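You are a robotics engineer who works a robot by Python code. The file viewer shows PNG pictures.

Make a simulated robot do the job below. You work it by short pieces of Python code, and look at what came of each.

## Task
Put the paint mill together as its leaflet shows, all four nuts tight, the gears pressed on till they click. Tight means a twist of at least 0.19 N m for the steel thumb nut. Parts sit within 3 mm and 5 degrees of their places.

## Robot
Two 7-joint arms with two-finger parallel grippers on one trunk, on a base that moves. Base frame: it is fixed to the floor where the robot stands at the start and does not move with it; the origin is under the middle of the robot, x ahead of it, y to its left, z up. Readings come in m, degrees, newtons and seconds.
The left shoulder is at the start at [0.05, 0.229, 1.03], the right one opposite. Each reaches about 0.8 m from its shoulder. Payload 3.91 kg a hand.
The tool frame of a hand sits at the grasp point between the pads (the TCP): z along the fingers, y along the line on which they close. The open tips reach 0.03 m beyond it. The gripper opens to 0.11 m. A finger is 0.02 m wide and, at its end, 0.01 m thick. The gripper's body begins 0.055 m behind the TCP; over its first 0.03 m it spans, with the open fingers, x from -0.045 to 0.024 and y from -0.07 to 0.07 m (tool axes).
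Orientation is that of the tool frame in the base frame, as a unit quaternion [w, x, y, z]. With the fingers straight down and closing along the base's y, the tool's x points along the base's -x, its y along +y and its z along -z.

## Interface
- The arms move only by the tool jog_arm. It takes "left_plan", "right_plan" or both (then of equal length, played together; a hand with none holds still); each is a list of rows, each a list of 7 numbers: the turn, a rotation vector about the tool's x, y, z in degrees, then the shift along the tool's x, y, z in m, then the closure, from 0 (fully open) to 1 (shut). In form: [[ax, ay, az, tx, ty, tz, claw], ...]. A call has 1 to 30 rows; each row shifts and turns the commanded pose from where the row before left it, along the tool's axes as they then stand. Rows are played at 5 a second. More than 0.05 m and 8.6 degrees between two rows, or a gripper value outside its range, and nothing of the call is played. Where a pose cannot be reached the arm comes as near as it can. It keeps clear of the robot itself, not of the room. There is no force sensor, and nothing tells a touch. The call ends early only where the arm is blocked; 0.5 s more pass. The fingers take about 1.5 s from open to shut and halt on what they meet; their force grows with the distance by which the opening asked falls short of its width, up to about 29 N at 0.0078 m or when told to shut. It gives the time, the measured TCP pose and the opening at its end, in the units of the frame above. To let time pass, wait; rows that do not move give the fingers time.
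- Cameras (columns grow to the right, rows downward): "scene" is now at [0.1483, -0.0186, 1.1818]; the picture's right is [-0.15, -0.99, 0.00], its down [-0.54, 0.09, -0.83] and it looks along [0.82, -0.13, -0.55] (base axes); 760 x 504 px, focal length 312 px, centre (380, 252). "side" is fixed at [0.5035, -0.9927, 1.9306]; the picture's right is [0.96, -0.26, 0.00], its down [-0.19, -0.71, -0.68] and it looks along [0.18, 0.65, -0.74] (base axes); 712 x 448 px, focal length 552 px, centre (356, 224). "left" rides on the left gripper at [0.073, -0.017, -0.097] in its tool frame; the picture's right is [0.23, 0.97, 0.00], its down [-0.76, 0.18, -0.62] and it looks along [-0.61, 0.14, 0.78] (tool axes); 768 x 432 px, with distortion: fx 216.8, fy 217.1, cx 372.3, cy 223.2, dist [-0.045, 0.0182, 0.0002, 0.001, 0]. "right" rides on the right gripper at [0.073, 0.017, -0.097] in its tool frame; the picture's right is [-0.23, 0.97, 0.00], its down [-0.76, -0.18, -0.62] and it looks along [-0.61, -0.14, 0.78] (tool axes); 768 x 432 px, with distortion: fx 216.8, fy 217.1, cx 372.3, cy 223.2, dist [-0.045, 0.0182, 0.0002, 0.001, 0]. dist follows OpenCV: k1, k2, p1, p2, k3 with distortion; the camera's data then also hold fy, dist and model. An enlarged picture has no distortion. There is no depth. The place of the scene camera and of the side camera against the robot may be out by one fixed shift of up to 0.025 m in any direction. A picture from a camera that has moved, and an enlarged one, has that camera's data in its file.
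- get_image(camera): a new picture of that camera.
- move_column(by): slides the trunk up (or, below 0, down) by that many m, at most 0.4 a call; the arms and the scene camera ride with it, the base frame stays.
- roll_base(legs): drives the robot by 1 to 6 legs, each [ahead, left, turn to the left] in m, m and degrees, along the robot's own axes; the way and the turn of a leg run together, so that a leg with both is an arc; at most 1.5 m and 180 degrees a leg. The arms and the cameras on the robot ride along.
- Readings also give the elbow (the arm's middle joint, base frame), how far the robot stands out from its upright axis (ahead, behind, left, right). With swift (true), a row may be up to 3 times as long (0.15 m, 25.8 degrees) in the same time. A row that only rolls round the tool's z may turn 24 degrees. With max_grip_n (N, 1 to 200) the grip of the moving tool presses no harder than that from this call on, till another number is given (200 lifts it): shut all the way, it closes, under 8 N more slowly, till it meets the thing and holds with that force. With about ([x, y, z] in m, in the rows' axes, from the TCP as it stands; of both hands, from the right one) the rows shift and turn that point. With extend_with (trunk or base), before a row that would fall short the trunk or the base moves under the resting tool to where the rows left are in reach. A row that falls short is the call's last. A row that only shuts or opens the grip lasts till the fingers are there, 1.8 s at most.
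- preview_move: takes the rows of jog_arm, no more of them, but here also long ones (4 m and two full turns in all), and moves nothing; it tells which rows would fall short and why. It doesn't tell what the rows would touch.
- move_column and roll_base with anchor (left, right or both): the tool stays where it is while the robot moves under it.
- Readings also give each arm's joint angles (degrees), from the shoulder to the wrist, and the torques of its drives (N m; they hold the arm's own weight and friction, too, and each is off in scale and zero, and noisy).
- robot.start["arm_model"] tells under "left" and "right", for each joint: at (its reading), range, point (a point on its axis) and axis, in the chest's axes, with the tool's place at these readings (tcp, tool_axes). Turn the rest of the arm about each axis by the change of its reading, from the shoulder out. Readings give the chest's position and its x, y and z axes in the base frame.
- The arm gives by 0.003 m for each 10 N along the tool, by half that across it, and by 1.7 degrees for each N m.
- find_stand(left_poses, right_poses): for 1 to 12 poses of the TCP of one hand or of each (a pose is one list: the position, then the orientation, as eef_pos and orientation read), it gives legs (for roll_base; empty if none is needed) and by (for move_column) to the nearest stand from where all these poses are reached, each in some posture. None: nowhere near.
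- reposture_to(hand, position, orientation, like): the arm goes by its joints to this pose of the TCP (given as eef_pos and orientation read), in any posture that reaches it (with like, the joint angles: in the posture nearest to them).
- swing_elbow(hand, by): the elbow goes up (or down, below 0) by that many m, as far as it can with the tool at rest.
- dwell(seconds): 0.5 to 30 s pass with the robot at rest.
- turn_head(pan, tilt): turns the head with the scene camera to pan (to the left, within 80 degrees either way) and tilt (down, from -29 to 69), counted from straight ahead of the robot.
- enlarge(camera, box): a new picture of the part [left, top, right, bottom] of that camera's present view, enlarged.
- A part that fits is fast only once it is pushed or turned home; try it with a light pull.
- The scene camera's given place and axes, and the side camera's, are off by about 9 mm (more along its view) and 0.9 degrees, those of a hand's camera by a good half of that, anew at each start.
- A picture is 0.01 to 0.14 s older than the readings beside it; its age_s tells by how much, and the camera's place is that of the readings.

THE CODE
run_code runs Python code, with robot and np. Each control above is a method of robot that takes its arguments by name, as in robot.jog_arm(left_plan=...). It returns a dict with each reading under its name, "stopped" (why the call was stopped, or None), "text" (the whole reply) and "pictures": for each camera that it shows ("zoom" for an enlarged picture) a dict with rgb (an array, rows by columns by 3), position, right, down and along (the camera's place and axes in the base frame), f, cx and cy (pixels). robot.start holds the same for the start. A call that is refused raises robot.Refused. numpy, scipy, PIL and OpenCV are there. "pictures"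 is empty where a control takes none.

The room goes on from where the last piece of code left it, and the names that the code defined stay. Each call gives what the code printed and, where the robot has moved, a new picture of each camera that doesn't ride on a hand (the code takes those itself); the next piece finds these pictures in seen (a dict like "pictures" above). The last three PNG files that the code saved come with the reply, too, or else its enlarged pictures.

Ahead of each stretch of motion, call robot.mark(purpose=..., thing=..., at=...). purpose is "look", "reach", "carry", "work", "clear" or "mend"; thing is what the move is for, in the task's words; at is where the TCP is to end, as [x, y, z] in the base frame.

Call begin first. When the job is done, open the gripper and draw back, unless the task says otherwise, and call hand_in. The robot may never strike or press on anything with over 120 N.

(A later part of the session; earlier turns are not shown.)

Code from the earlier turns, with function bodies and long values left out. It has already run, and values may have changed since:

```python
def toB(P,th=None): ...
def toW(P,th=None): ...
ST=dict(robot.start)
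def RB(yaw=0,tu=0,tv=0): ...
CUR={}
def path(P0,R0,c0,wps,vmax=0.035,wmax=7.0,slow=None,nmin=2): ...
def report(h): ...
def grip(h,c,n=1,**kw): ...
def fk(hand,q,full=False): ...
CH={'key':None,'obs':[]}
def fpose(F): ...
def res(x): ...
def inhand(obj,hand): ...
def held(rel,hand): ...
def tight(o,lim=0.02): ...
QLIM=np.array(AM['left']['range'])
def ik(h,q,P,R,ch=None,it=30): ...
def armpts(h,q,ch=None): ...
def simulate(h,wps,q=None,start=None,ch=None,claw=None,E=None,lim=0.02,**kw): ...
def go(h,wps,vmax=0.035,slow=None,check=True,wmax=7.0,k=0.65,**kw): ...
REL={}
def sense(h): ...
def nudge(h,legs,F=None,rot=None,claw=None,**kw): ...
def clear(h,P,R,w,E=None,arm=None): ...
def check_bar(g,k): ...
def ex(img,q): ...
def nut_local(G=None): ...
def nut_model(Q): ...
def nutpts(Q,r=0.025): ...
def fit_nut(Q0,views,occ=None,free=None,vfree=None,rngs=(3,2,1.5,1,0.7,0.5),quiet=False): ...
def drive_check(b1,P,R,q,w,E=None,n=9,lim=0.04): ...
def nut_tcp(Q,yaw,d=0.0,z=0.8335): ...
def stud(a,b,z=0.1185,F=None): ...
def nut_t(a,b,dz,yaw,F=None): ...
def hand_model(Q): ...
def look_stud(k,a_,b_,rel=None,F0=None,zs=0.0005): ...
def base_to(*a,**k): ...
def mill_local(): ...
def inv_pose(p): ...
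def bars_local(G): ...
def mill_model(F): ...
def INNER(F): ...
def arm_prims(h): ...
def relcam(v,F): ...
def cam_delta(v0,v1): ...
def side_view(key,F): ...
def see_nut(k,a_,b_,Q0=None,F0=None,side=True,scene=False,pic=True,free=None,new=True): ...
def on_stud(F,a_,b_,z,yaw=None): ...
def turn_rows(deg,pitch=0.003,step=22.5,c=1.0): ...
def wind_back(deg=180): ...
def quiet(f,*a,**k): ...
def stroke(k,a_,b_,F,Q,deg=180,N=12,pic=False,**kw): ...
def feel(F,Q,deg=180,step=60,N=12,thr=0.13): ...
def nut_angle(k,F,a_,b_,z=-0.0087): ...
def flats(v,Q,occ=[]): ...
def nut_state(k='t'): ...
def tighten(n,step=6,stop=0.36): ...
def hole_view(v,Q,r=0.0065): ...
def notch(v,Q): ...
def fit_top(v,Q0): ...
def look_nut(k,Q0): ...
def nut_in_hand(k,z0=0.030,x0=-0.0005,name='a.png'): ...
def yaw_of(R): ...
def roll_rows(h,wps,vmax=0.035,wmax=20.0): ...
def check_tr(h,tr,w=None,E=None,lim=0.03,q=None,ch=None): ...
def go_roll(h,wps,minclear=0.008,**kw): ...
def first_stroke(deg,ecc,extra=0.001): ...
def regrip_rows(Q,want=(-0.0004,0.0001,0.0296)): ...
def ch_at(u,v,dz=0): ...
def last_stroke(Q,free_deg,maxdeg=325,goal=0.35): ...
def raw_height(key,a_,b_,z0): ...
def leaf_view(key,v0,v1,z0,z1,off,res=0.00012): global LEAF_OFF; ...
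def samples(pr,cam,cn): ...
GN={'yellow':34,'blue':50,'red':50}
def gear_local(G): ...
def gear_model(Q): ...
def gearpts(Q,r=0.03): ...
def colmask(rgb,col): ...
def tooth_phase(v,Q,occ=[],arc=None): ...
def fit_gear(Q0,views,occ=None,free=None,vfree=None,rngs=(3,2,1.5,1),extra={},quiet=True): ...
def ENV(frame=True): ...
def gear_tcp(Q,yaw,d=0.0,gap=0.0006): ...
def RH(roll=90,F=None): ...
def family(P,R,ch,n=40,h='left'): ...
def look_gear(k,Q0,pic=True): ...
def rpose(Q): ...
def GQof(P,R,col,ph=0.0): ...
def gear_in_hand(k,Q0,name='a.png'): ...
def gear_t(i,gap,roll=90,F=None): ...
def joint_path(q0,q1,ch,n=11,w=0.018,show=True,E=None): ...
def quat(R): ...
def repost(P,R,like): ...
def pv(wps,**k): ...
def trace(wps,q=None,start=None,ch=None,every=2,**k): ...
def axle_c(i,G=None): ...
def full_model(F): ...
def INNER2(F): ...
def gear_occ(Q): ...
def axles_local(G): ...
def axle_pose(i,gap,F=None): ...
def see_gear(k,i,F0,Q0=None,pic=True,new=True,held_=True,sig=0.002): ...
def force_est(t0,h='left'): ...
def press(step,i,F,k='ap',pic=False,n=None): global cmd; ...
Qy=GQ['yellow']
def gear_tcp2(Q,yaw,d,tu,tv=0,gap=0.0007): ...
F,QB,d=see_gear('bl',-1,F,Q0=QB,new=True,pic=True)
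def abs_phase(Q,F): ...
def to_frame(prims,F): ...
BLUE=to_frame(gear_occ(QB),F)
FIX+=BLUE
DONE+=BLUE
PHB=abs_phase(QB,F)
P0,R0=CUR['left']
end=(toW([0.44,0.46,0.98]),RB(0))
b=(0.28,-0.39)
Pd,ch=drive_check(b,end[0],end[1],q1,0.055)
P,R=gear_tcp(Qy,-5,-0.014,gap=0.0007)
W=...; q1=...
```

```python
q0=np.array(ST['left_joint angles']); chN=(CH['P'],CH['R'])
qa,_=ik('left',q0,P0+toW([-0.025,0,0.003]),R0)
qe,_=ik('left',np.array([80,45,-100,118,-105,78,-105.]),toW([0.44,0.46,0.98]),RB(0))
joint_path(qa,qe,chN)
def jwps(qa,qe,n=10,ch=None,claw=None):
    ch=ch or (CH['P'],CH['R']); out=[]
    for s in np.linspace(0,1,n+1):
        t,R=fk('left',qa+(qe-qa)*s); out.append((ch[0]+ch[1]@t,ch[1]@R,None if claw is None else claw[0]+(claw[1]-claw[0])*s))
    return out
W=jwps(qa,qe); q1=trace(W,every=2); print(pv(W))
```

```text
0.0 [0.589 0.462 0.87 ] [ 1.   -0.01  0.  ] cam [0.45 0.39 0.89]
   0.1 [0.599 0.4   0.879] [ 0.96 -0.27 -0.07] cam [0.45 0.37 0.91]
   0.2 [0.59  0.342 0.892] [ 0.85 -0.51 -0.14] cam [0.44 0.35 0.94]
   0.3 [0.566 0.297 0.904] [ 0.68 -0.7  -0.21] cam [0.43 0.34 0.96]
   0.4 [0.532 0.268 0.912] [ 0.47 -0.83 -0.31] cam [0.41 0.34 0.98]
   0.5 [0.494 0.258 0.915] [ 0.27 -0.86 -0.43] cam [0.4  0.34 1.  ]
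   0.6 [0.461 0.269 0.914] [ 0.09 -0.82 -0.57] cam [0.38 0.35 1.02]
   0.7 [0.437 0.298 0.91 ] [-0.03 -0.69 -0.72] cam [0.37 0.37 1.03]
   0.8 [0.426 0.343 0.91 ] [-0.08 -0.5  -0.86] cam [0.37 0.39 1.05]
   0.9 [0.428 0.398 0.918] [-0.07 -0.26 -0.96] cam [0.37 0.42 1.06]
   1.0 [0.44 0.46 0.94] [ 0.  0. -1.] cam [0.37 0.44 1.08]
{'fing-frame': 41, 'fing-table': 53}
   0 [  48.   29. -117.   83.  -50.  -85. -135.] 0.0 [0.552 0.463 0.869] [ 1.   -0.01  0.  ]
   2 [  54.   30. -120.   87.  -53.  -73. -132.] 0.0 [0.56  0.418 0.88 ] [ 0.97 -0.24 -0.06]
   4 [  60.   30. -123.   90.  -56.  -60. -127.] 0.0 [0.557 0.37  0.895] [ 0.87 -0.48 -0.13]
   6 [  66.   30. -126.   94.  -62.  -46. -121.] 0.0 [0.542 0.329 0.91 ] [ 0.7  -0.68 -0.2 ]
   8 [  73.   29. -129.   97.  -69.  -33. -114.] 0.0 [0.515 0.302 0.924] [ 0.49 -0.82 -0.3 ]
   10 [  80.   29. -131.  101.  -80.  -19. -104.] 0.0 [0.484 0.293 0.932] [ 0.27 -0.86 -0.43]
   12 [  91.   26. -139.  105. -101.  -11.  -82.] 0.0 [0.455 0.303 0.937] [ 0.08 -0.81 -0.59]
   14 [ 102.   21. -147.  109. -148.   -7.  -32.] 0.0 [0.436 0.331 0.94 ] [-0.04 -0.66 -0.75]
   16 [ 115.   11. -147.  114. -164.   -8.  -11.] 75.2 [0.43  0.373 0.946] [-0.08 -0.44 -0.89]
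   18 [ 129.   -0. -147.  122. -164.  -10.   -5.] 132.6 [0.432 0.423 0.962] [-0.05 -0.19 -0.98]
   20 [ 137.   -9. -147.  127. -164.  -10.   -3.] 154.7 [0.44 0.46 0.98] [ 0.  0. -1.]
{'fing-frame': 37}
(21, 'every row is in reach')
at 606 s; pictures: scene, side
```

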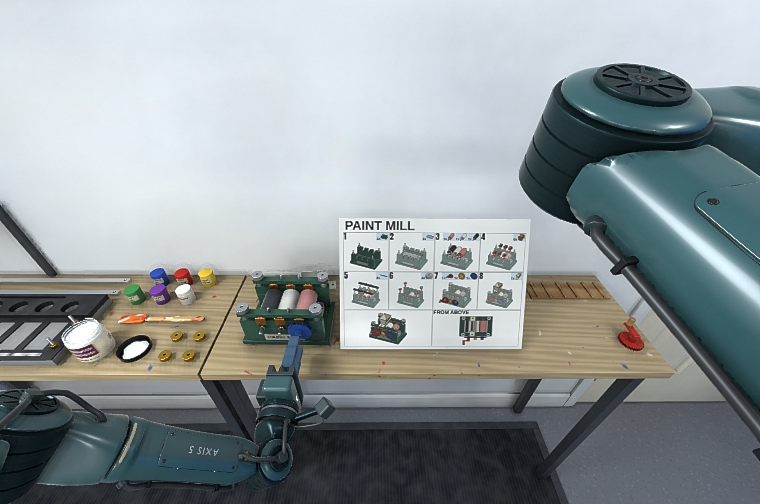

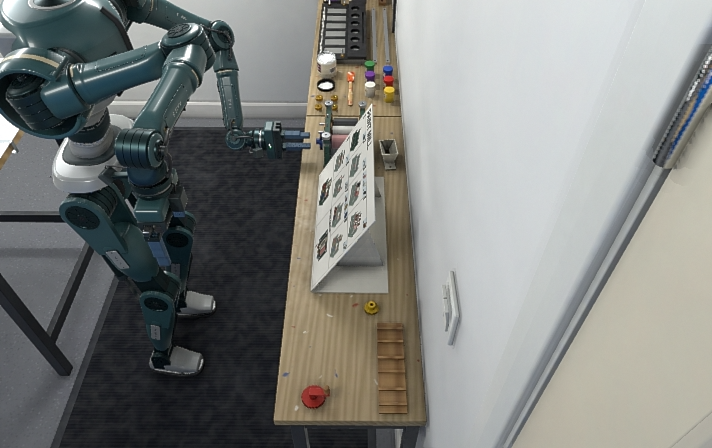

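```python
def endq(W,q=None,start=None,ch=None):
    Pa,Ra=start or CUR['left']; rows,tr=path(Pa,Ra,1.0,W,wmax=8.2); q=np.array(ST['left_joint angles']) if q is None else q; mj=0; em=0
    for P,R,c in tr:
        qn,e=ik('left',q,P,R,ch); mj=max(mj,np.abs(qn-q).max()); q=qn; em=max(em,e)
    return q,mj,em,len(rows)
e_=(toW([0.44,0.46,0.98]),RB(0))
for u_,v_ in [(0.55,0.44),(0.55,0.46),(0.53,0.46),(0.55,0.48)]:
    for ang in [(90,50,40),(90,45,40),(90,45,35),(90,50,35),(90,50,30),(90,55,30),(90,45,45)]:
        W=[(P0+toW([-0.018,0,0.004]),R0,None),(toW([u_,v_,0.93]),RB(*ang),None),(*e_,None)]
        q,mj,em,n=endq(W); print(u_,v_,ang,'BAD' if em>1e-3 else q.round(0),round(mj),n)
r=robot.preview_move(left_plan=[[0,0,0,0,0,-0.01,0.7]]); print({k:v for k,v in r.items() if k!='pictures'})
```

```text
0.55 0.44 (90, 50, 40) [  79.   45. -100.  118. -105.   78. -105.] 36 21
0.55 0.44 (90, 45, 40) [ 117.   24. -147.  118.  -84.   40. -101.] 15 21
0.55 0.44 (90, 45, 35) [ 117.   24. -147.  118.  -84.   40. -101.] 12 22
0.55 0.44 (90, 50, 35) [  87.   44. -109.  118. -102.   73. -103.] 19 22
0.55 0.44 (90, 50, 30) [ 104.   37. -129.  118.  -95.   58. -101.] 14 23
0.55 0.44 (90, 55, 30) [  75.   46.  -95.  118. -107.   81. -106.] 27 23
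0.55 0.44 (90, 45, 45) [ 108.   34. -134.  118.  -92.   53. -101.] 19 21
0.55 0.46 (90, 50, 40) BAD 48 21
0.55 0.46 (90, 45, 40) [ 101.   38. -126.  118.  -96.   61. -101.] 18 21
0.55 0.46 (90, 45, 35) [ 116.   26. -145.  118.  -86.   43. -101.] 13 22
0.55 0.46 (90, 50, 35) [  78.   46.  -98.  118. -106.   80. -105.] 30 22
0.55 0.46 (90, 50, 30) [  90.   43. -112.  118. -101.   71. -103.] 17 23
0.55 0.46 (90, 55, 30) [  73.   46.  -93.  118. -107.   83. -106.] 36 23
0.55 0.46 (90, 45, 45) [  84.   45. -106.  118. -103.   75. -104.] 34 21
0.53 0.46 (90, 50, 40) BAD 47 21
0.53 0.46 (90, 45, 40) [ 111.   31. -139.  118.  -90.   49. -100.] 16 21
0.53 0.46 (90, 45, 35) [ 117.   24. -147.  118.  -84.   40. -101.] 13 22
0.53 0.46 (90, 50, 35) [  77.   46.  -97.  118. -106.   80. -105.] 26 22
0.53 0.46 (90, 50, 30) [  92.   43. -114.  118. -100.   69. -103.] 17 23
0.53 0.46 (90, 55, 30) [  72.   46.  -91.  118. -108.   84. -106.] 35 23
0.53 0.46 (90, 45, 45) [  87.   44. -108.  118. -102.   73. -103.] 33 21
0.55 0.48 (90, 50, 40) BAD 38 21
0.55 0.48 (90, 45, 40) [  85.   45. -106.  118. -103.   75. -104.] 29 21
0.55 0.48 (90, 45, 35) [  99.   40. -123.  118.  -97.   63. -102.] 15 22
0.55 0.48 (90, 50, 35) [  74.   46.  -94.  118. -107.   82. -106.] 37 22
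0.55 0.48 (90, 50, 30) [  81.   45. -101.  118. -105.   78. -104.] 19 23
0.55 0.48 (90, 55, 30) BAD 49 23
0.55 0.48 (90, 45, 45) BAD 47 21
{'stopped': None, 'text': 'every row is in reach', 'every row is in reach': ''}
at 606 s; pictures: scene, side
```

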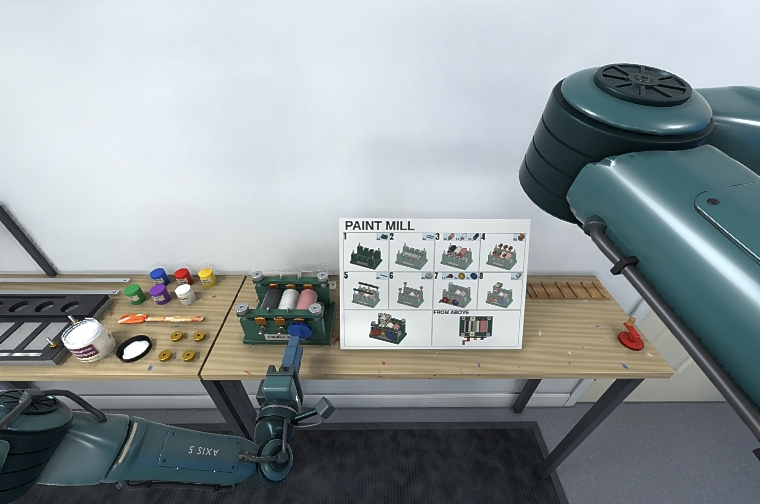

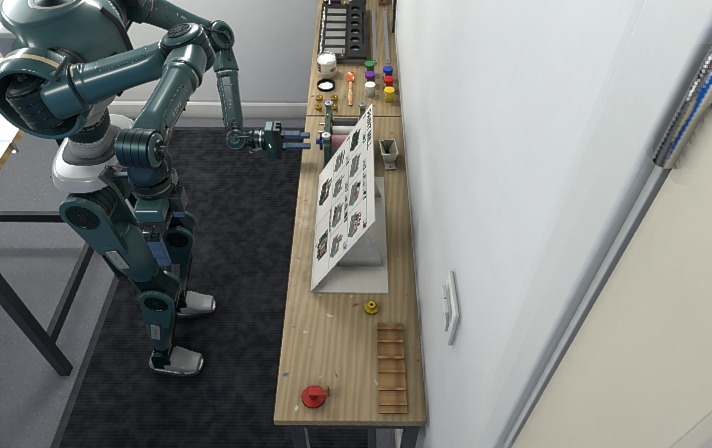

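```python
W=[(P0+toW([-0.018,0,0.004]),R0,None),(toW([0.55,0.45,0.93]),RB(90,50,31),None),(*e_,0.5)]
print(endq(W)); trace(W,every=50)
robot.mark(purpose='clear',thing='blue gear',at=[float(x) for x in e_[0]])
r=go('left',W,wmax=8.2)
if r and not r.get('stopped'):
    b=(0.28,-0.39); Pd,ch=drive_check(b,*CUR['left'],ST['left_joint angles'],0.055)
    P,R=gear_tcp(Qy,-5,-0.014,gap=0.0007)
    simulate('left',[(toW([0.73,-0.15,0.92]),R,None),(P+toW([0,-0.012,0.045]),R,None),(P+[0,0,0.025],R,None),(P,R,None)],start=(Pd,CUR['left'][1]),ch=ch,claw=0.5,lim=0.04)
```

```text
(array([  92.4294,   42.4693, -115.0785,  118.4139,  -99.9984,   68.6045,
       -102.4187]), np.float64(15.957722176391652), np.float64(1.6690384850026607e-05), 22)
   0 [  49.   29. -117.   83.  -50.  -84. -135.] 0.0 [0.556 0.463 0.871] [ 1.   -0.01 -0.  ]
   21 [  92.   42. -115.  118. -100.   69. -102.] 0.0 [0.44 0.46 0.98] [ 0.  0. -1.]
{'fing-frame': 34}
left B [0.4392 0.4612 0.9788] yaw -0.41 tu -0.23 tv 0.23 w 0.0546 q [97.1, 40.4, -121.5, 118.5, -98.8, 64.0, -101.5] elb [0.368 0.717 1.302] t 610.4
   tq [10.66, -0.45, 4.4, 0.72, 0.17, -0.01, 0.04]
   rows 22 err mm [-0.81  1.2  -1.15] deg [ 0.16 -0.29 -0.41]
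drive ends [ 0.6464 -0.2361  0.9788] {}
sim rows 9 q [  78.   37. -121.   69.  -85.   50. -152.] elb [0.577 0.008 1.218] ikerr 0.0 limit margin 20 {'fing-table': 9, 'fore-leaflet': 15, 'wrist-leaflet': 17, 'fing-leaflet': 23, 'body-leaflet': 24}
at 610 s; pictures: scene, side
```

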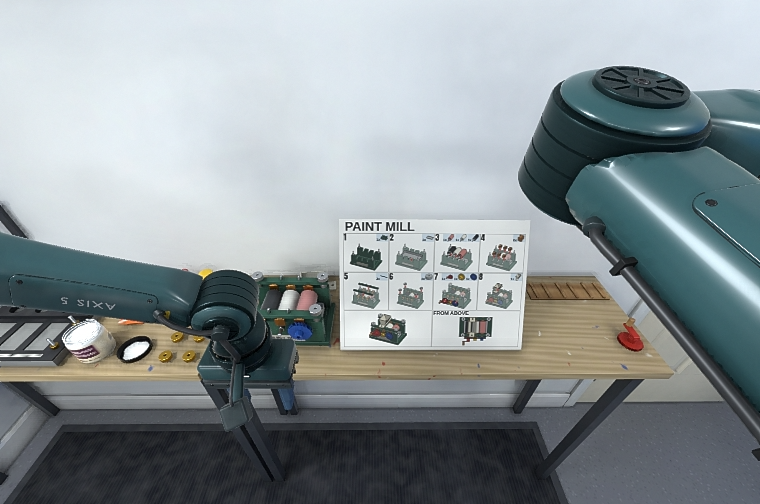

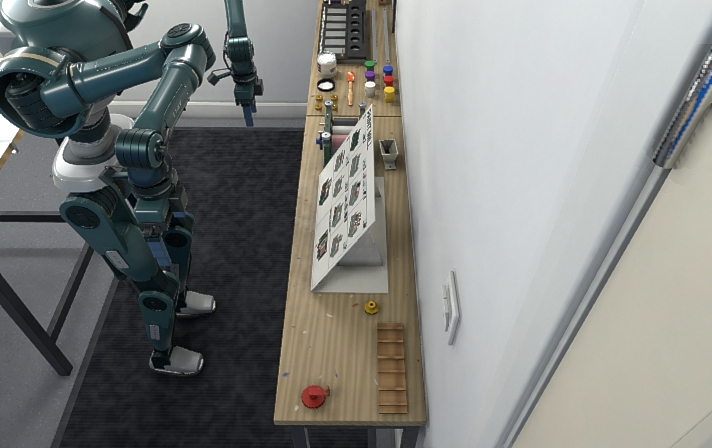

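```python
P,R=gear_tcp(Qy,-5,-0.014,gap=0.0007)
robot.mark(purpose='reach',thing='yellow gear',at=[float(x) for x in P])
base_to(0.28,-0.39); sense('left'); report('left')
W=[(toW([0.73,-0.16,0.925]),R,None),(P+toW([0,-0.012,0.042]),R,None)]
simulate('left',W+[(P+[0,0,0.025],R,None),(P,R,None)],lim=0.04)
go('left',W)
print(tight(clear('left',*CUR['left'],0.055,None,armpts('left',ST['left_joint angles'])),0.05))
Qy=look_gear('y1',Qy); print(Qy)
```

```text
base [ 0.28   -0.3944] -15.1 t 616.9
left B [ 0.6479 -0.2301  0.9785] yaw 0.42 tu -0.10 tv 0.09 w 0.0546 q [97.1, 40.5, -121.5, 118.4, -98.6, 63.9, -101.6] elb [0.572 0.027 1.304] t 616.9
   tq [10.48, -0.95, 4.66, 0.96, 0.02, 0.02, 0.04]
sim rows 9 q [  78.   36. -121.   69.  -86.   50. -151.] elb [0.577 0.01  1.218] ikerr 0.0 limit margin 21 {'fing-table': 9, 'fore-leaflet': 15, 'wrist-leaflet': 17, 'fing-leaflet': 23, 'body-leaflet': 25}
left B [ 0.7828 -0.1158  0.8794] yaw -5.09 tu 0.09 tv -0.02 w 0.0546 q [82.3, 38.9, -119.7, 76.3, -87.6, 55.0, -147.3] elb [0.575 0.017 1.239] t 618.7
   tq [13.84, -0.01, 4.02, -0.26, -0.03, -0.06, 0.1]
   rows 7 err mm [ 1.85 -0.76 -0.04] deg [-0.09  0.05 -0.09]
{'body-leaflet': 27, 'wrist-leaflet': 29, 'fore-leaflet': 32}
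phases [(np.float64(2.85), np.float64(0.66), 33)]
u 783.84±0.36  v -89.09±0.17  z 799.70±0.78  ph 49.37±4.37 | n [377] med mm 0.038
in hand [ 1.35 26.86 79.67]
{'col': 'yellow', 'u': 0.7838421773573296, 'v': -0.08909445205379316, 'z': 0.7997023025950488, 'yaw': 0, 'ph': 0.04936900522604386, 'teeth': True}
at 619 s; pictures: scene, side, a.png
```

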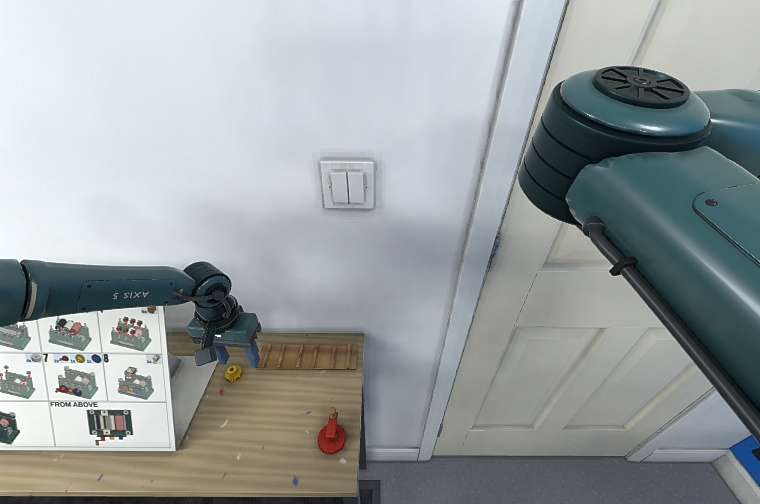

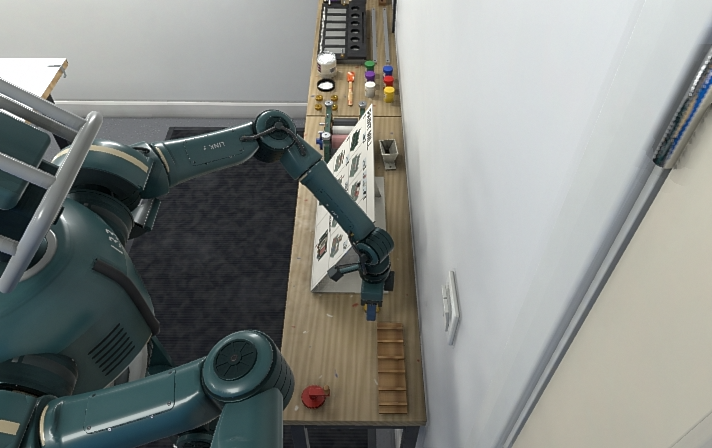

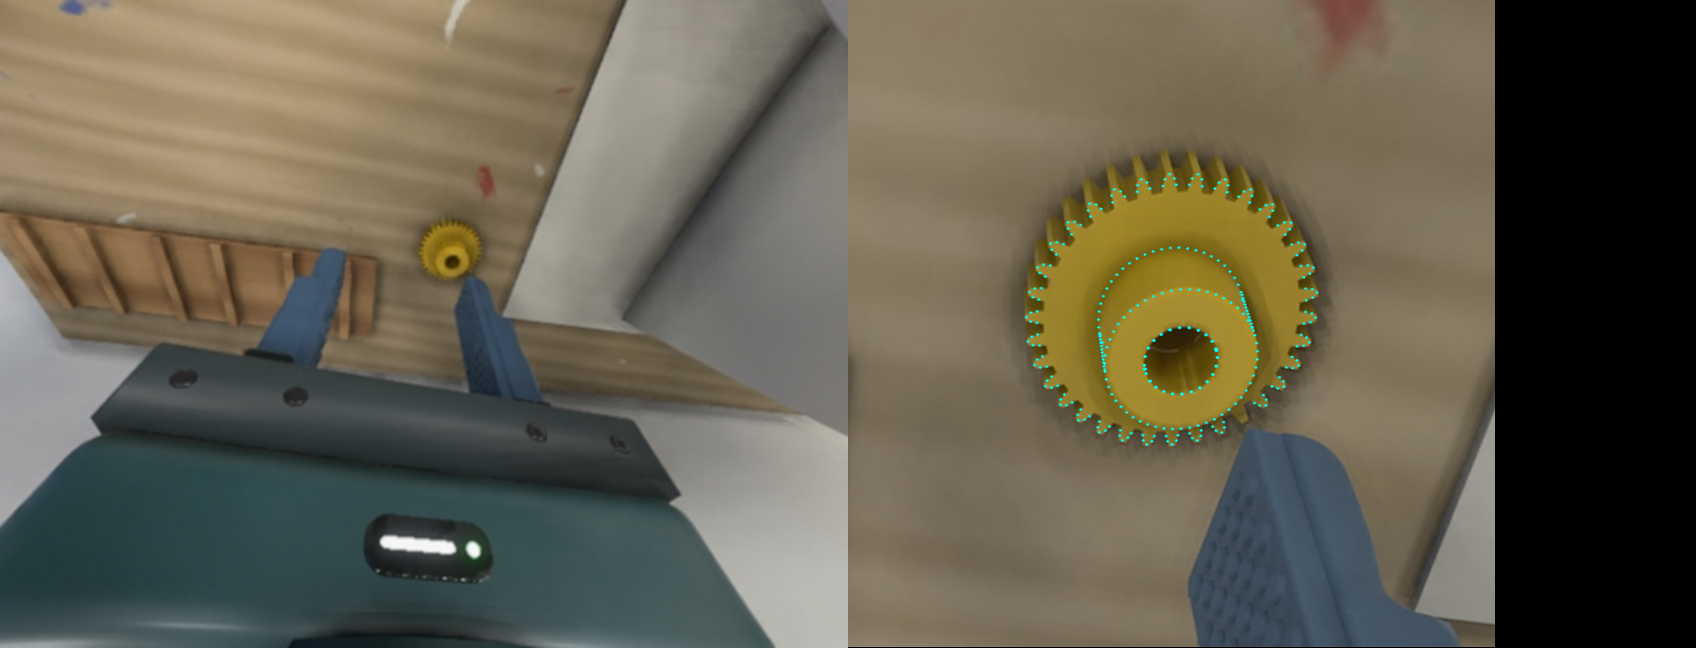

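```python
P,R=gear_tcp(Qy,-5,-0.014,gap=0.0006)
simulate('left',[(P+[0,0,0.022],R,None),(P,R,None)],lim=0.04)
go('left',[(P+[0,0,0.022],R,None,0.015),(P,R,None,0.008)])
Qy=look_gear('y2',Qy); print(Qy)
```

```text
sim rows 3 q [  77.   37. -120.   70.  -87.   51. -151.] elb [0.577 0.011 1.216] ikerr 0.0 limit margin 21 {'fing-table': 10, 'fore-leaflet': 15, 'wrist-leaflet': 17, 'fing-leaflet': 23, 'body-leaflet': 28}
left B [ 0.7818 -0.1031  0.8406] yaw -5.09 tu 0.05 tv 0.14 w 0.0546 q [76.9, 37.3, -119.3, 69.9, -87.4, 51.4, -151.0] elb [0.575 0.012 1.217] t 620.2
   tq [13.14, 0.07, 4.19, -0.44, -0.06, -0.05, 0.08]
   rows 6 err mm [-0.41 -0.08  2.32] deg [-0.08 -0.12 -0.09]
phases [(np.float64(2.96), np.float64(0.61), 27)]
u 782.81±0.39  v -89.19±0.12  z 799.93±0.65  ph 50.84±5.33 | n [352] med mm 0.037
in hand [ 0.35 13.96 40.68]
{'col': 'yellow', 'u': 0.7828065650090956, 'v': -0.08919382645106018, 'z': 0.7999274847347032, 'yaw': 0, 'ph': 0.05083992023724301, 'teeth': True}
at 620 s; pictures: scene, side, a.png
```

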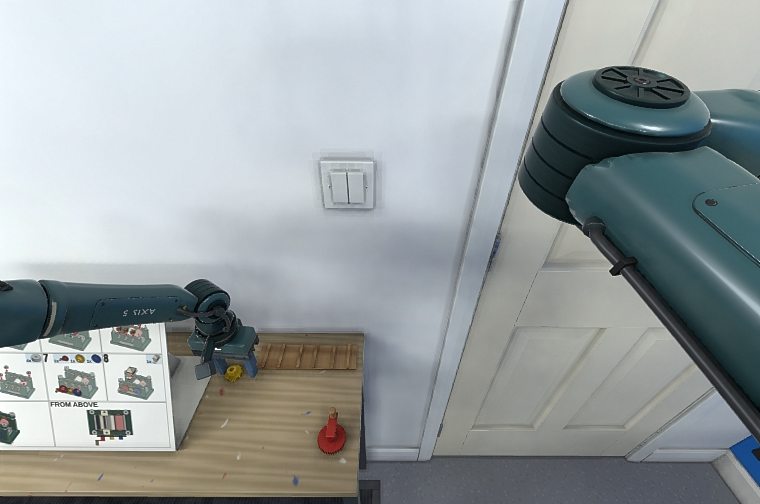

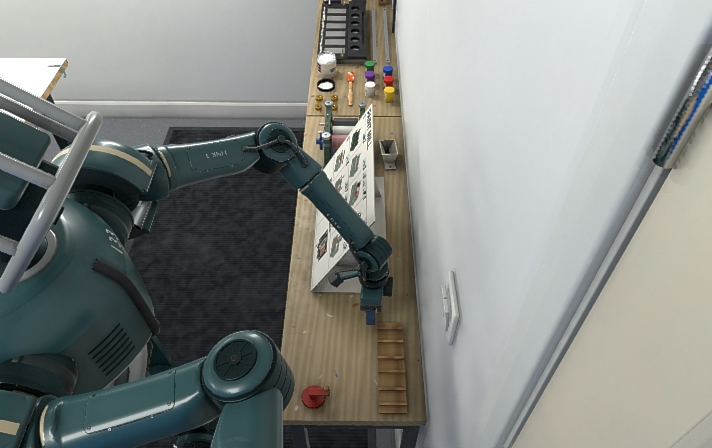

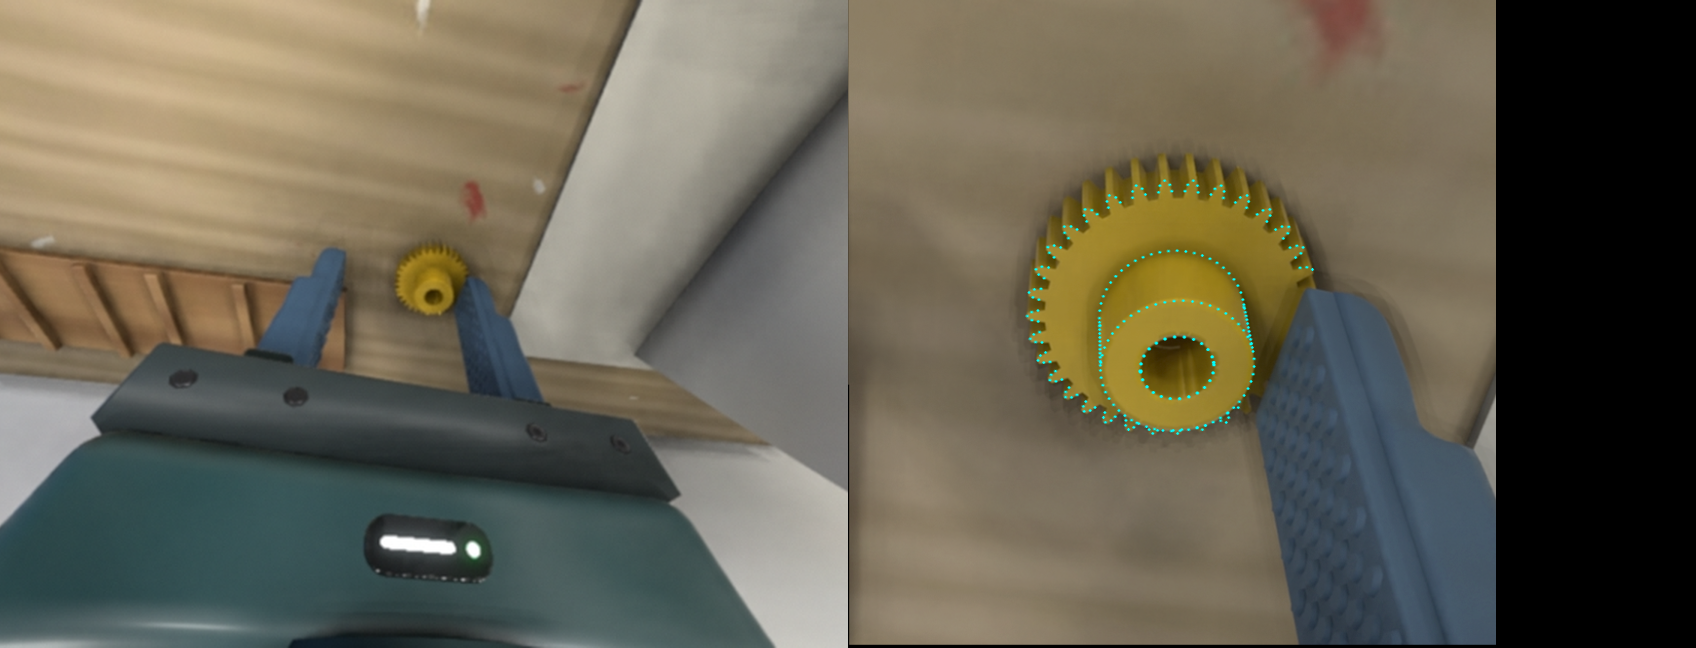

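```python
nudge('left',[((0,0,-0.0016),2)])
Qy=look_gear('y3',Qy); rr=inhand(rpose(Qy),CUR['left'])[0]
if rr[2]>0.0384:
    grip('left',1.0,max_grip_n=200)
    Pq=CUR['left'][0]+CUR['left'][1]@np.array([rr[0],0,rr[2]]); Q1=dict(Qy); Q1['u'],Q1['v'],Q1['z']=toB(Pq)
    rel,Qh=gear_in_hand('y4',Q1)
```

```text
left B [ 0.7822 -0.1029  0.8381] yaw -5.09 tu 0.12 tv 0.22 w 0.0546 q [77.1, 36.7, -120.6, 69.3, -86.4, 50.4, -151.3] elb [0.576 0.011 1.217] t 620.9
   tq [13.29, -0.14, 3.71, 0.12, 0.0, 0.1, 0.11]
   asked [ 0.   0.  -1.6] joints say [ 0.09 -0.07 -3.47]
phases [(np.float64(2.96), np.float64(0.6), 27)]
u 782.73±0.40  v -89.42±0.12  z 799.05±0.66  ph 50.44±5.39 | n [349] med mm 0.04
in hand [ 0.8  13.58 39.03]
left B [ 0.7822 -0.1029  0.8383] yaw -5.06 tu 0.12 tv 0.22 w 0.0171 q [77.1, 36.7, -120.6, 69.3, -86.4, 50.4, -151.2] elb [0.576 0.011 1.217] t 621.8
   tq [12.85, -0.17, 4.31, -0.16, 0.06, 0.08, 0.04]
phases [(np.float64(2.75), np.float64(0.54), 15)]
u 782.14±0.52  v -102.94±0.18  z 798.73±0.80  ex 1.73±10.83  ey -3.88±11.96  ph 47.91±7.14 | n [250] med mm 0.041
gear in hand mm [ 0.2   0.07 39.55] axis [-0.02 -0.22]
at 622 s; pictures: scene, side, a.png
```

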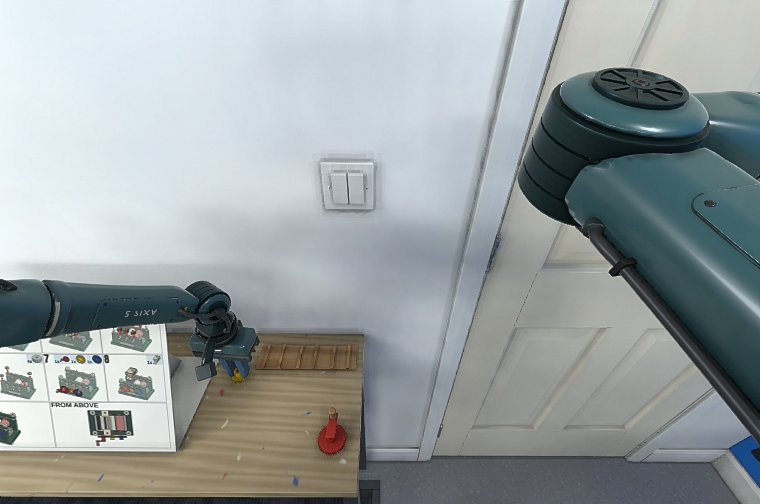

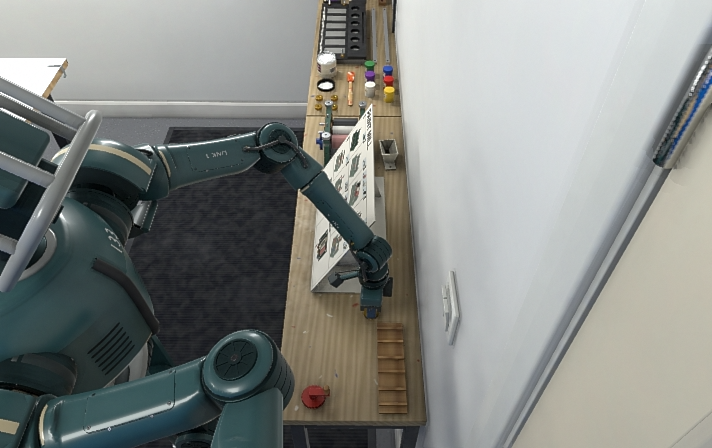

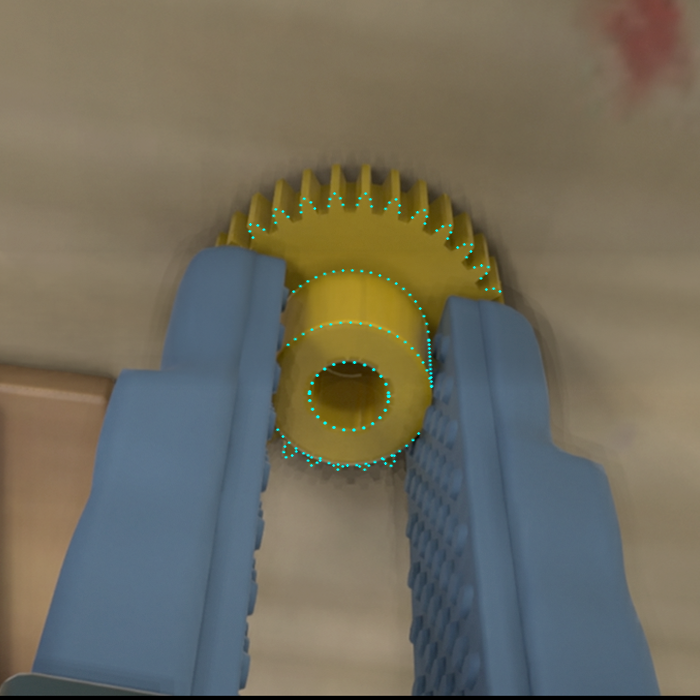

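```python
REL['left']=rel; GH=dict(col='yellow',ph=Qh['ph'])
def mesh_roll(i,target,F,roll0=90):
    N=GN[GH['col']]; p=360/N
    def ph(roll): return abs_phase(GQof(*held(REL['left'],gear_t(i,0.01,roll,F)),**GH),F)
    a=ph(roll0); s=((ph(roll0+1)-a+p/2)%p-p/2); e=(target-a+p/2)%p-p/2; return roll0+e/s
def want_phase(ph_n,Nn,N,side):
    """tooth angle that meshes with a neighbour on the right (side=-1) whose tooth angle is ph_n"""
    pn=360/Nn; g=(ph_n+pn/2+pn/2)%pn-pn/2      # the neighbour's gap next to the line of centres
    return (-g*Nn/N)%(360/N)
tg=want_phase(PHB,50,34,-1); roll=mesh_roll(0,tg,F); print(tg,roll)
P1,R1=CUR['left']
W1=[(P1+toW([0,-0.006,0.02]),R1,None,0.015),(toW([0.75,-0.15,0.905]),R1,None),(toW([0.65,-0.23,0.98]),RB(20),None)]
q1=simulate('left',W1,lim=0.04)
bb=(0.073,0.345); Pd,ch=drive_check(bb,W1[-1][0],W1[-1][1],q1,0.018,lim=0.06)
for mid in [(0.55,0.49,(90,50,31)),(0.55,0.48,(90,50,40)),(0.53,0.49,(90,50,35)),(0.53,0.49,(90,45,35))]:
    W2=[(toW([mid[0],mid[1],0.93]),RB(*mid[2]),None),(*gear_t(0,0.045,roll,F),None)]
    print(mid,endq(W2,q1,(Pd,W1[-1][1]),ch)); trace(W2,q1,(Pd,W1[-1][1]),ch,every=50)
```

```text
0.7310861494744222 92.05195666782053
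sim rows 9 q [  97.   41. -121.  118.  -98.   64.  -82.] elb [0.573 0.028 1.305] ikerr 0.0 limit margin 21 {'fing-table': 16, 'fore-leaflet': 16, 'wrist-leaflet': 18, 'body-leaflet': 28}
drive ends [0.443  0.5095 0.98  ] {}
(0.55, 0.49, (90, 50, 31)) (array([  52.6586,   24.632 , -126.164 ,   80.3578,  -43.9871,  -87.7887,
       -128.7735]), np.float64(20.55847387215546), np.float64(1.8582447190440554e-05), 20)
   0 [  96.   42. -120.  116.  -97.   61.  -83.] 0.0 [0.452 0.507 0.978] [-0.   -0.06 -1.  ]
   19 [  53.   25. -126.   80.  -44.  -88. -129.] 0.0 [0.558 0.506 0.866] [ 1.   -0.01  0.  ]
{'fing-frame': 39, 'fing-table': 46}
(0.55, 0.48, (90, 50, 40)) (array([  45.9044,   28.1839, -114.6077,   80.3578,  -51.9327,  -82.4125,
       -133.6342]), np.float64(17.680563159527416), np.float64(1.6012681536723536e-05), 19)
   0 [  96.   42. -120.  116.  -98.   61.  -83.] 0.0 [0.452 0.506 0.978] [ 0.   -0.06 -1.  ]
   18 [  46.   28. -115.   80.  -52.  -82. -134.] 0.0 [0.558 0.506 0.866] [ 1.   -0.01  0.  ]
{'fing-frame': 38, 'fing-table': 46}
(0.53, 0.49, (90, 50, 35)) (array([  49.2341,   26.6513, -120.1925,   80.3578,  -48.2126,  -85.0464,
       -131.4169]), np.float64(19.848600422458787), np.float64(1.65471623676805e-05), 20)
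   0 [  96.   42. -121.  117.  -98.   61.  -83.] 0.0 [0.449 0.507 0.978] [ 0.   -0.06 -1.  ]
   19 [  49.   27. -120.   80.  -48.  -85. -131.] 0.0 [0.558 0.506 0.866] [ 1.   -0.01  0.  ]
{'fing-frame': 40, 'fing-table': 46}
(0.53, 0.49, (90, 45, 35)) (array([  62.748 ,   14.644 , -146.4699,   80.3578,  -27.0656,  -96.0744,
       -117.2117]), np.float64(31.73749799685382), np.float64(1.715474976718423e-05), 19)
   0 [  96.   42. -121.  117.  -98.   61.  -82.] 0.0 [0.45  0.507 0.978] [ 0.   -0.06 -1.  ]
   18 [  63.   15. -146.   80.  -27.  -96. -117.] 0.0 [0.558 0.506 0.866] [ 1.   -0.01  0.  ]
{'fing-frame': 40, 'fing-table': 46}
at 622 s; pictures: none, as the robot has not moved
```

```python
robot.mark(purpose='carry',thing='yellow gear',at=[float(x) for x in gear_t(0,0.0,roll,F)[0]])
r=go('left',W1)
if r and not r.get('stopped'):
    drive_check(bb,*CUR['left'],ST['left_joint angles'],0.018,lim=0.06)
    base_to(*bb); sense('left'); report('left')
    W2=[(toW([0.55,0.48,0.93]),RB(90,50,40),None),(*gear_t(0,0.045,roll,F),None)]
    P0,R0=CUR['left']; print(endq(W2)); trace(W2,every=50); print(pv(W2))
```

```text
left B [ 0.6498 -0.2293  0.9804] yaw 19.91 tu -0.35 tv -0.27 w 0.0171 q [96.4, 40.7, -120.5, 117.9, -98.3, 64.9, -82.8] elb [0.574 0.028 1.301] t 624.6
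   tq [10.34, -1.51, 4.61, 0.68, -0.05, -0.05, 0.08]
   rows 9 err mm [-0.21  0.71  0.39] deg [ 0.41  0.17 -0.09]
drive ends [0.4428 0.5102 0.9804] {}
base [0.0722 0.3478] -16.0 t 631.3
left B [0.4461 0.5031 0.9802] yaw 18.98 tu -0.30 tv -0.22 w 0.0171 q [96.4, 40.7, -120.5, 117.9, -98.3, 64.9, -82.8] elb [0.372 0.764 1.301] t 631.3
   tq [10.68, -1.35, 4.55, 1.08, -0.01, 0.03, 0.06]
(array([  45.0874,   29.4714, -113.4514,   81.1654,  -52.657 ,  -82.5995,
       -134.0178]), np.float64(17.628212629584226), np.float64(1.5699578020978805e-05), 19)
   0 [  95.   42. -120.  116.  -98.   62.  -83.] 0.0 [0.455 0.5   0.978] [ 0.   -0.06 -1.  ]
   18 [  45.   29. -113.   81.  -53.  -83. -134.] 0.0 [0.558 0.506 0.866] [ 1.   -0.01  0.  ]
{'fing-frame': 38, 'fing-table': 46}
(19, 'every row is in reach')
at 631 s; pictures: scene, side
```

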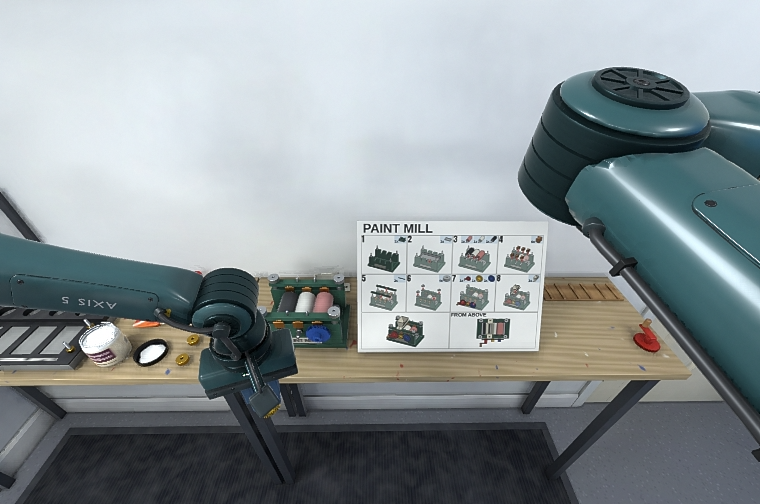

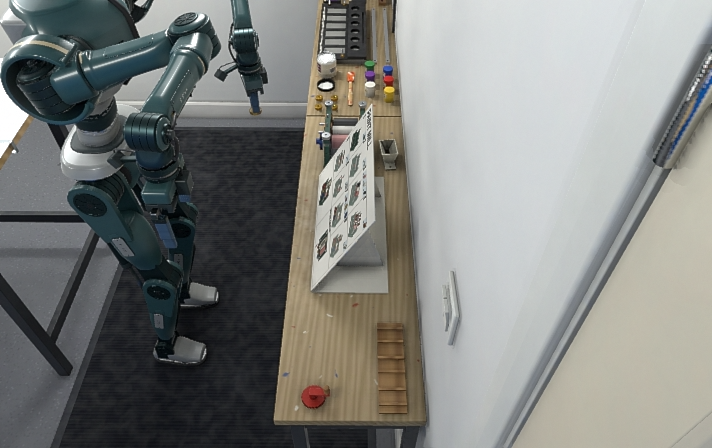

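```python
W2=[(toW([0.55,0.48,0.93]),RB(90,50,40),None),(*gear_t(0,0.036,roll,F),None)]
trace(W2,every=50)
r=go('left',W2,wmax=8.2)
F,Q,d=see_gear('ya',0,F); print('tooth angle',abs_phase(Q,F),'want',tg)
```

```text
0 [  95.   42. -120.  116.  -98.   62.  -83.] 0.0 [0.455 0.5   0.978] [ 0.   -0.06 -1.  ]
   18 [  46.   29. -113.   80.  -52.  -81. -133.] 0.0 [0.567 0.506 0.866] [ 1.   -0.01  0.  ]
{'fing-frame': 30, 'fing-table': 44}
left B [0.5673 0.5064 0.8676] yaw 91.98 tu 0.32 tv 90.30 w 0.0171 q [42.9, 30.1, -108.6, 80.5, -55.0, -79.5, -135.6] elb [0.313 0.712 1.075] t 635.9
   tq [9.79, 0.61, 3.42, 2.6, -1.03, -0.52, 0.07]
   rows 19 err mm [0.13 0.37 1.56] deg [ 0.05 -0.1   0.09]
frame u 709.66 v 505.38 z 801.29 yaw -0.17 side moved [ 0.06 -0.04] | gear from shoulder [-36.52  -0.59   0.87] axis b,z deg [-0.2  0.1] in hand [ 0.66 -0.05 39.27] [-0.05 -0.2 ] hand axis [-0.15  0.3 ]
tooth angle 0.8061073173259814 want 0.7310861494744222
at 636 s; pictures: scene, side, a.png
```

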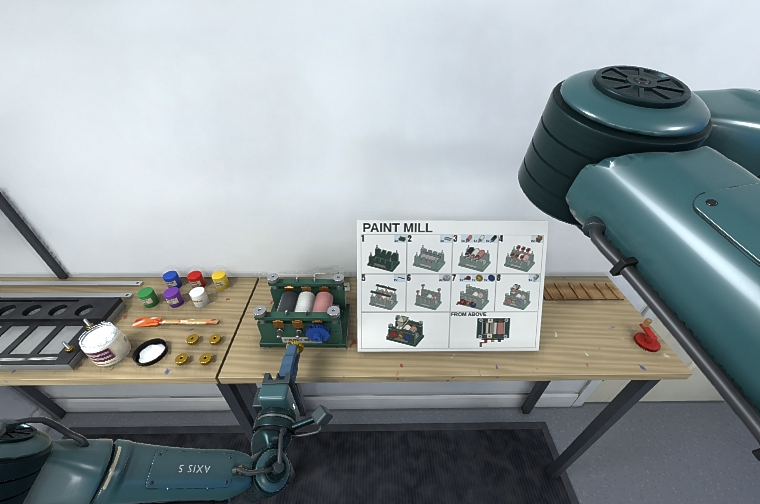

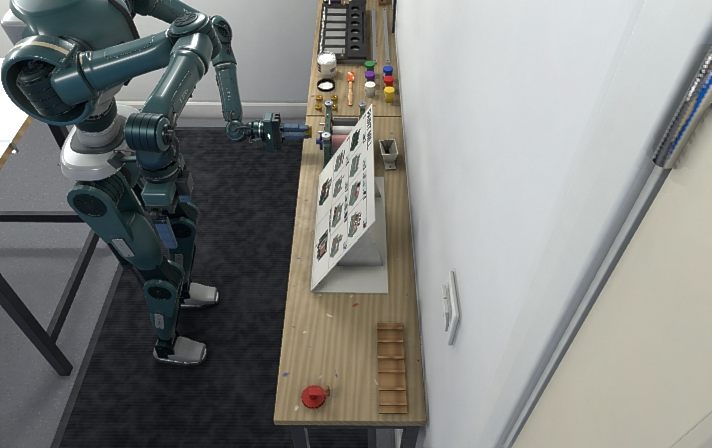

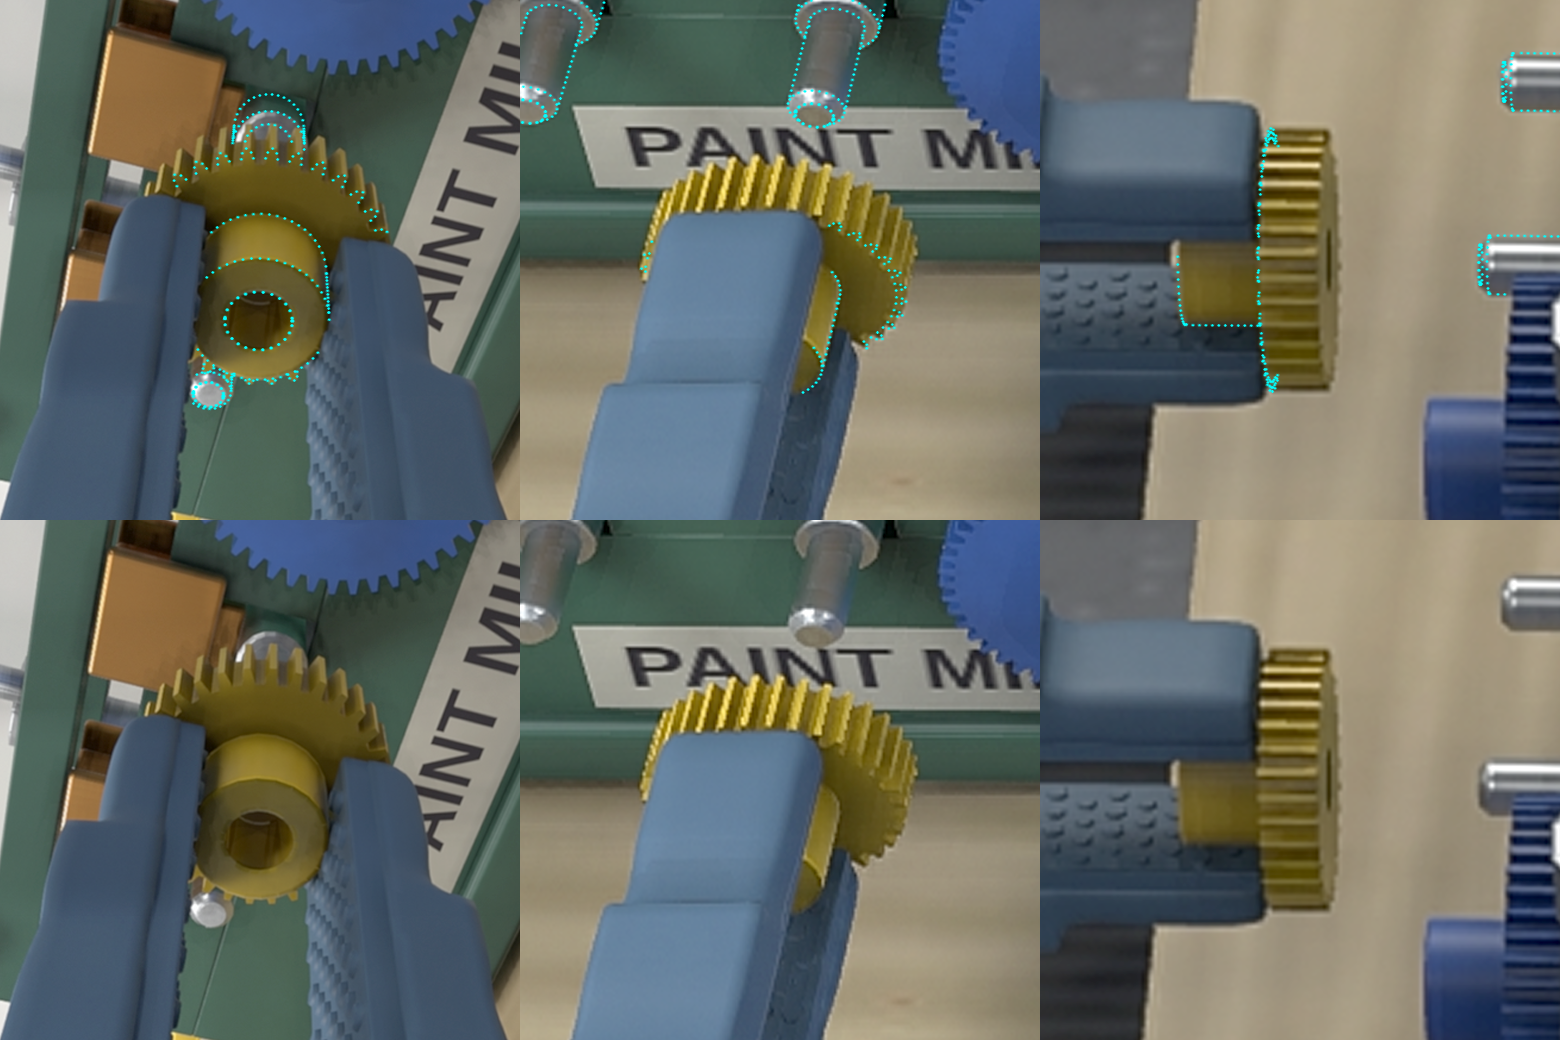

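```python
REL['left']=inhand(rpose(Q),CUR['left']); GH['ph']=Q['ph']
nudge('left',[((0.012,-d[1],-d[2]),2),((-0.0185-d[0]-0.012,0,0),2)],F=F)
F,Q,d=see_gear('yb',0,F); print('tooth angle',abs_phase(Q,F),'want',tg)
```

```text
left B [0.5853 0.5072 0.8663] yaw 91.95 tu 0.39 tv 90.22 w 0.0171 q [43.8, 29.0, -107.9, 77.2, -54.4, -76.9, -134.4] elb [0.314 0.708 1.078] t 637.1
   tq [10.05, 0.01, 3.8, 2.26, -0.89, -0.62, 0.01]
   asked [18.02  0.59 -0.87] joints say [18.3   1.46 -1.24]
frame u 709.42 v 505.45 z 800.68 yaw -0.18 side moved [ 0.12 -0.04] | gear from shoulder [-18.37   0.1    0.15] axis b,z deg [-0.31  0.09] in hand [ 0.72 -0.07 39.19] [-0.09 -0.13] hand axis [-0.22  0.22]
tooth angle 0.7287424719771494 want 0.7310861494744222
at 637 s; pictures: scene, side, a.png
```

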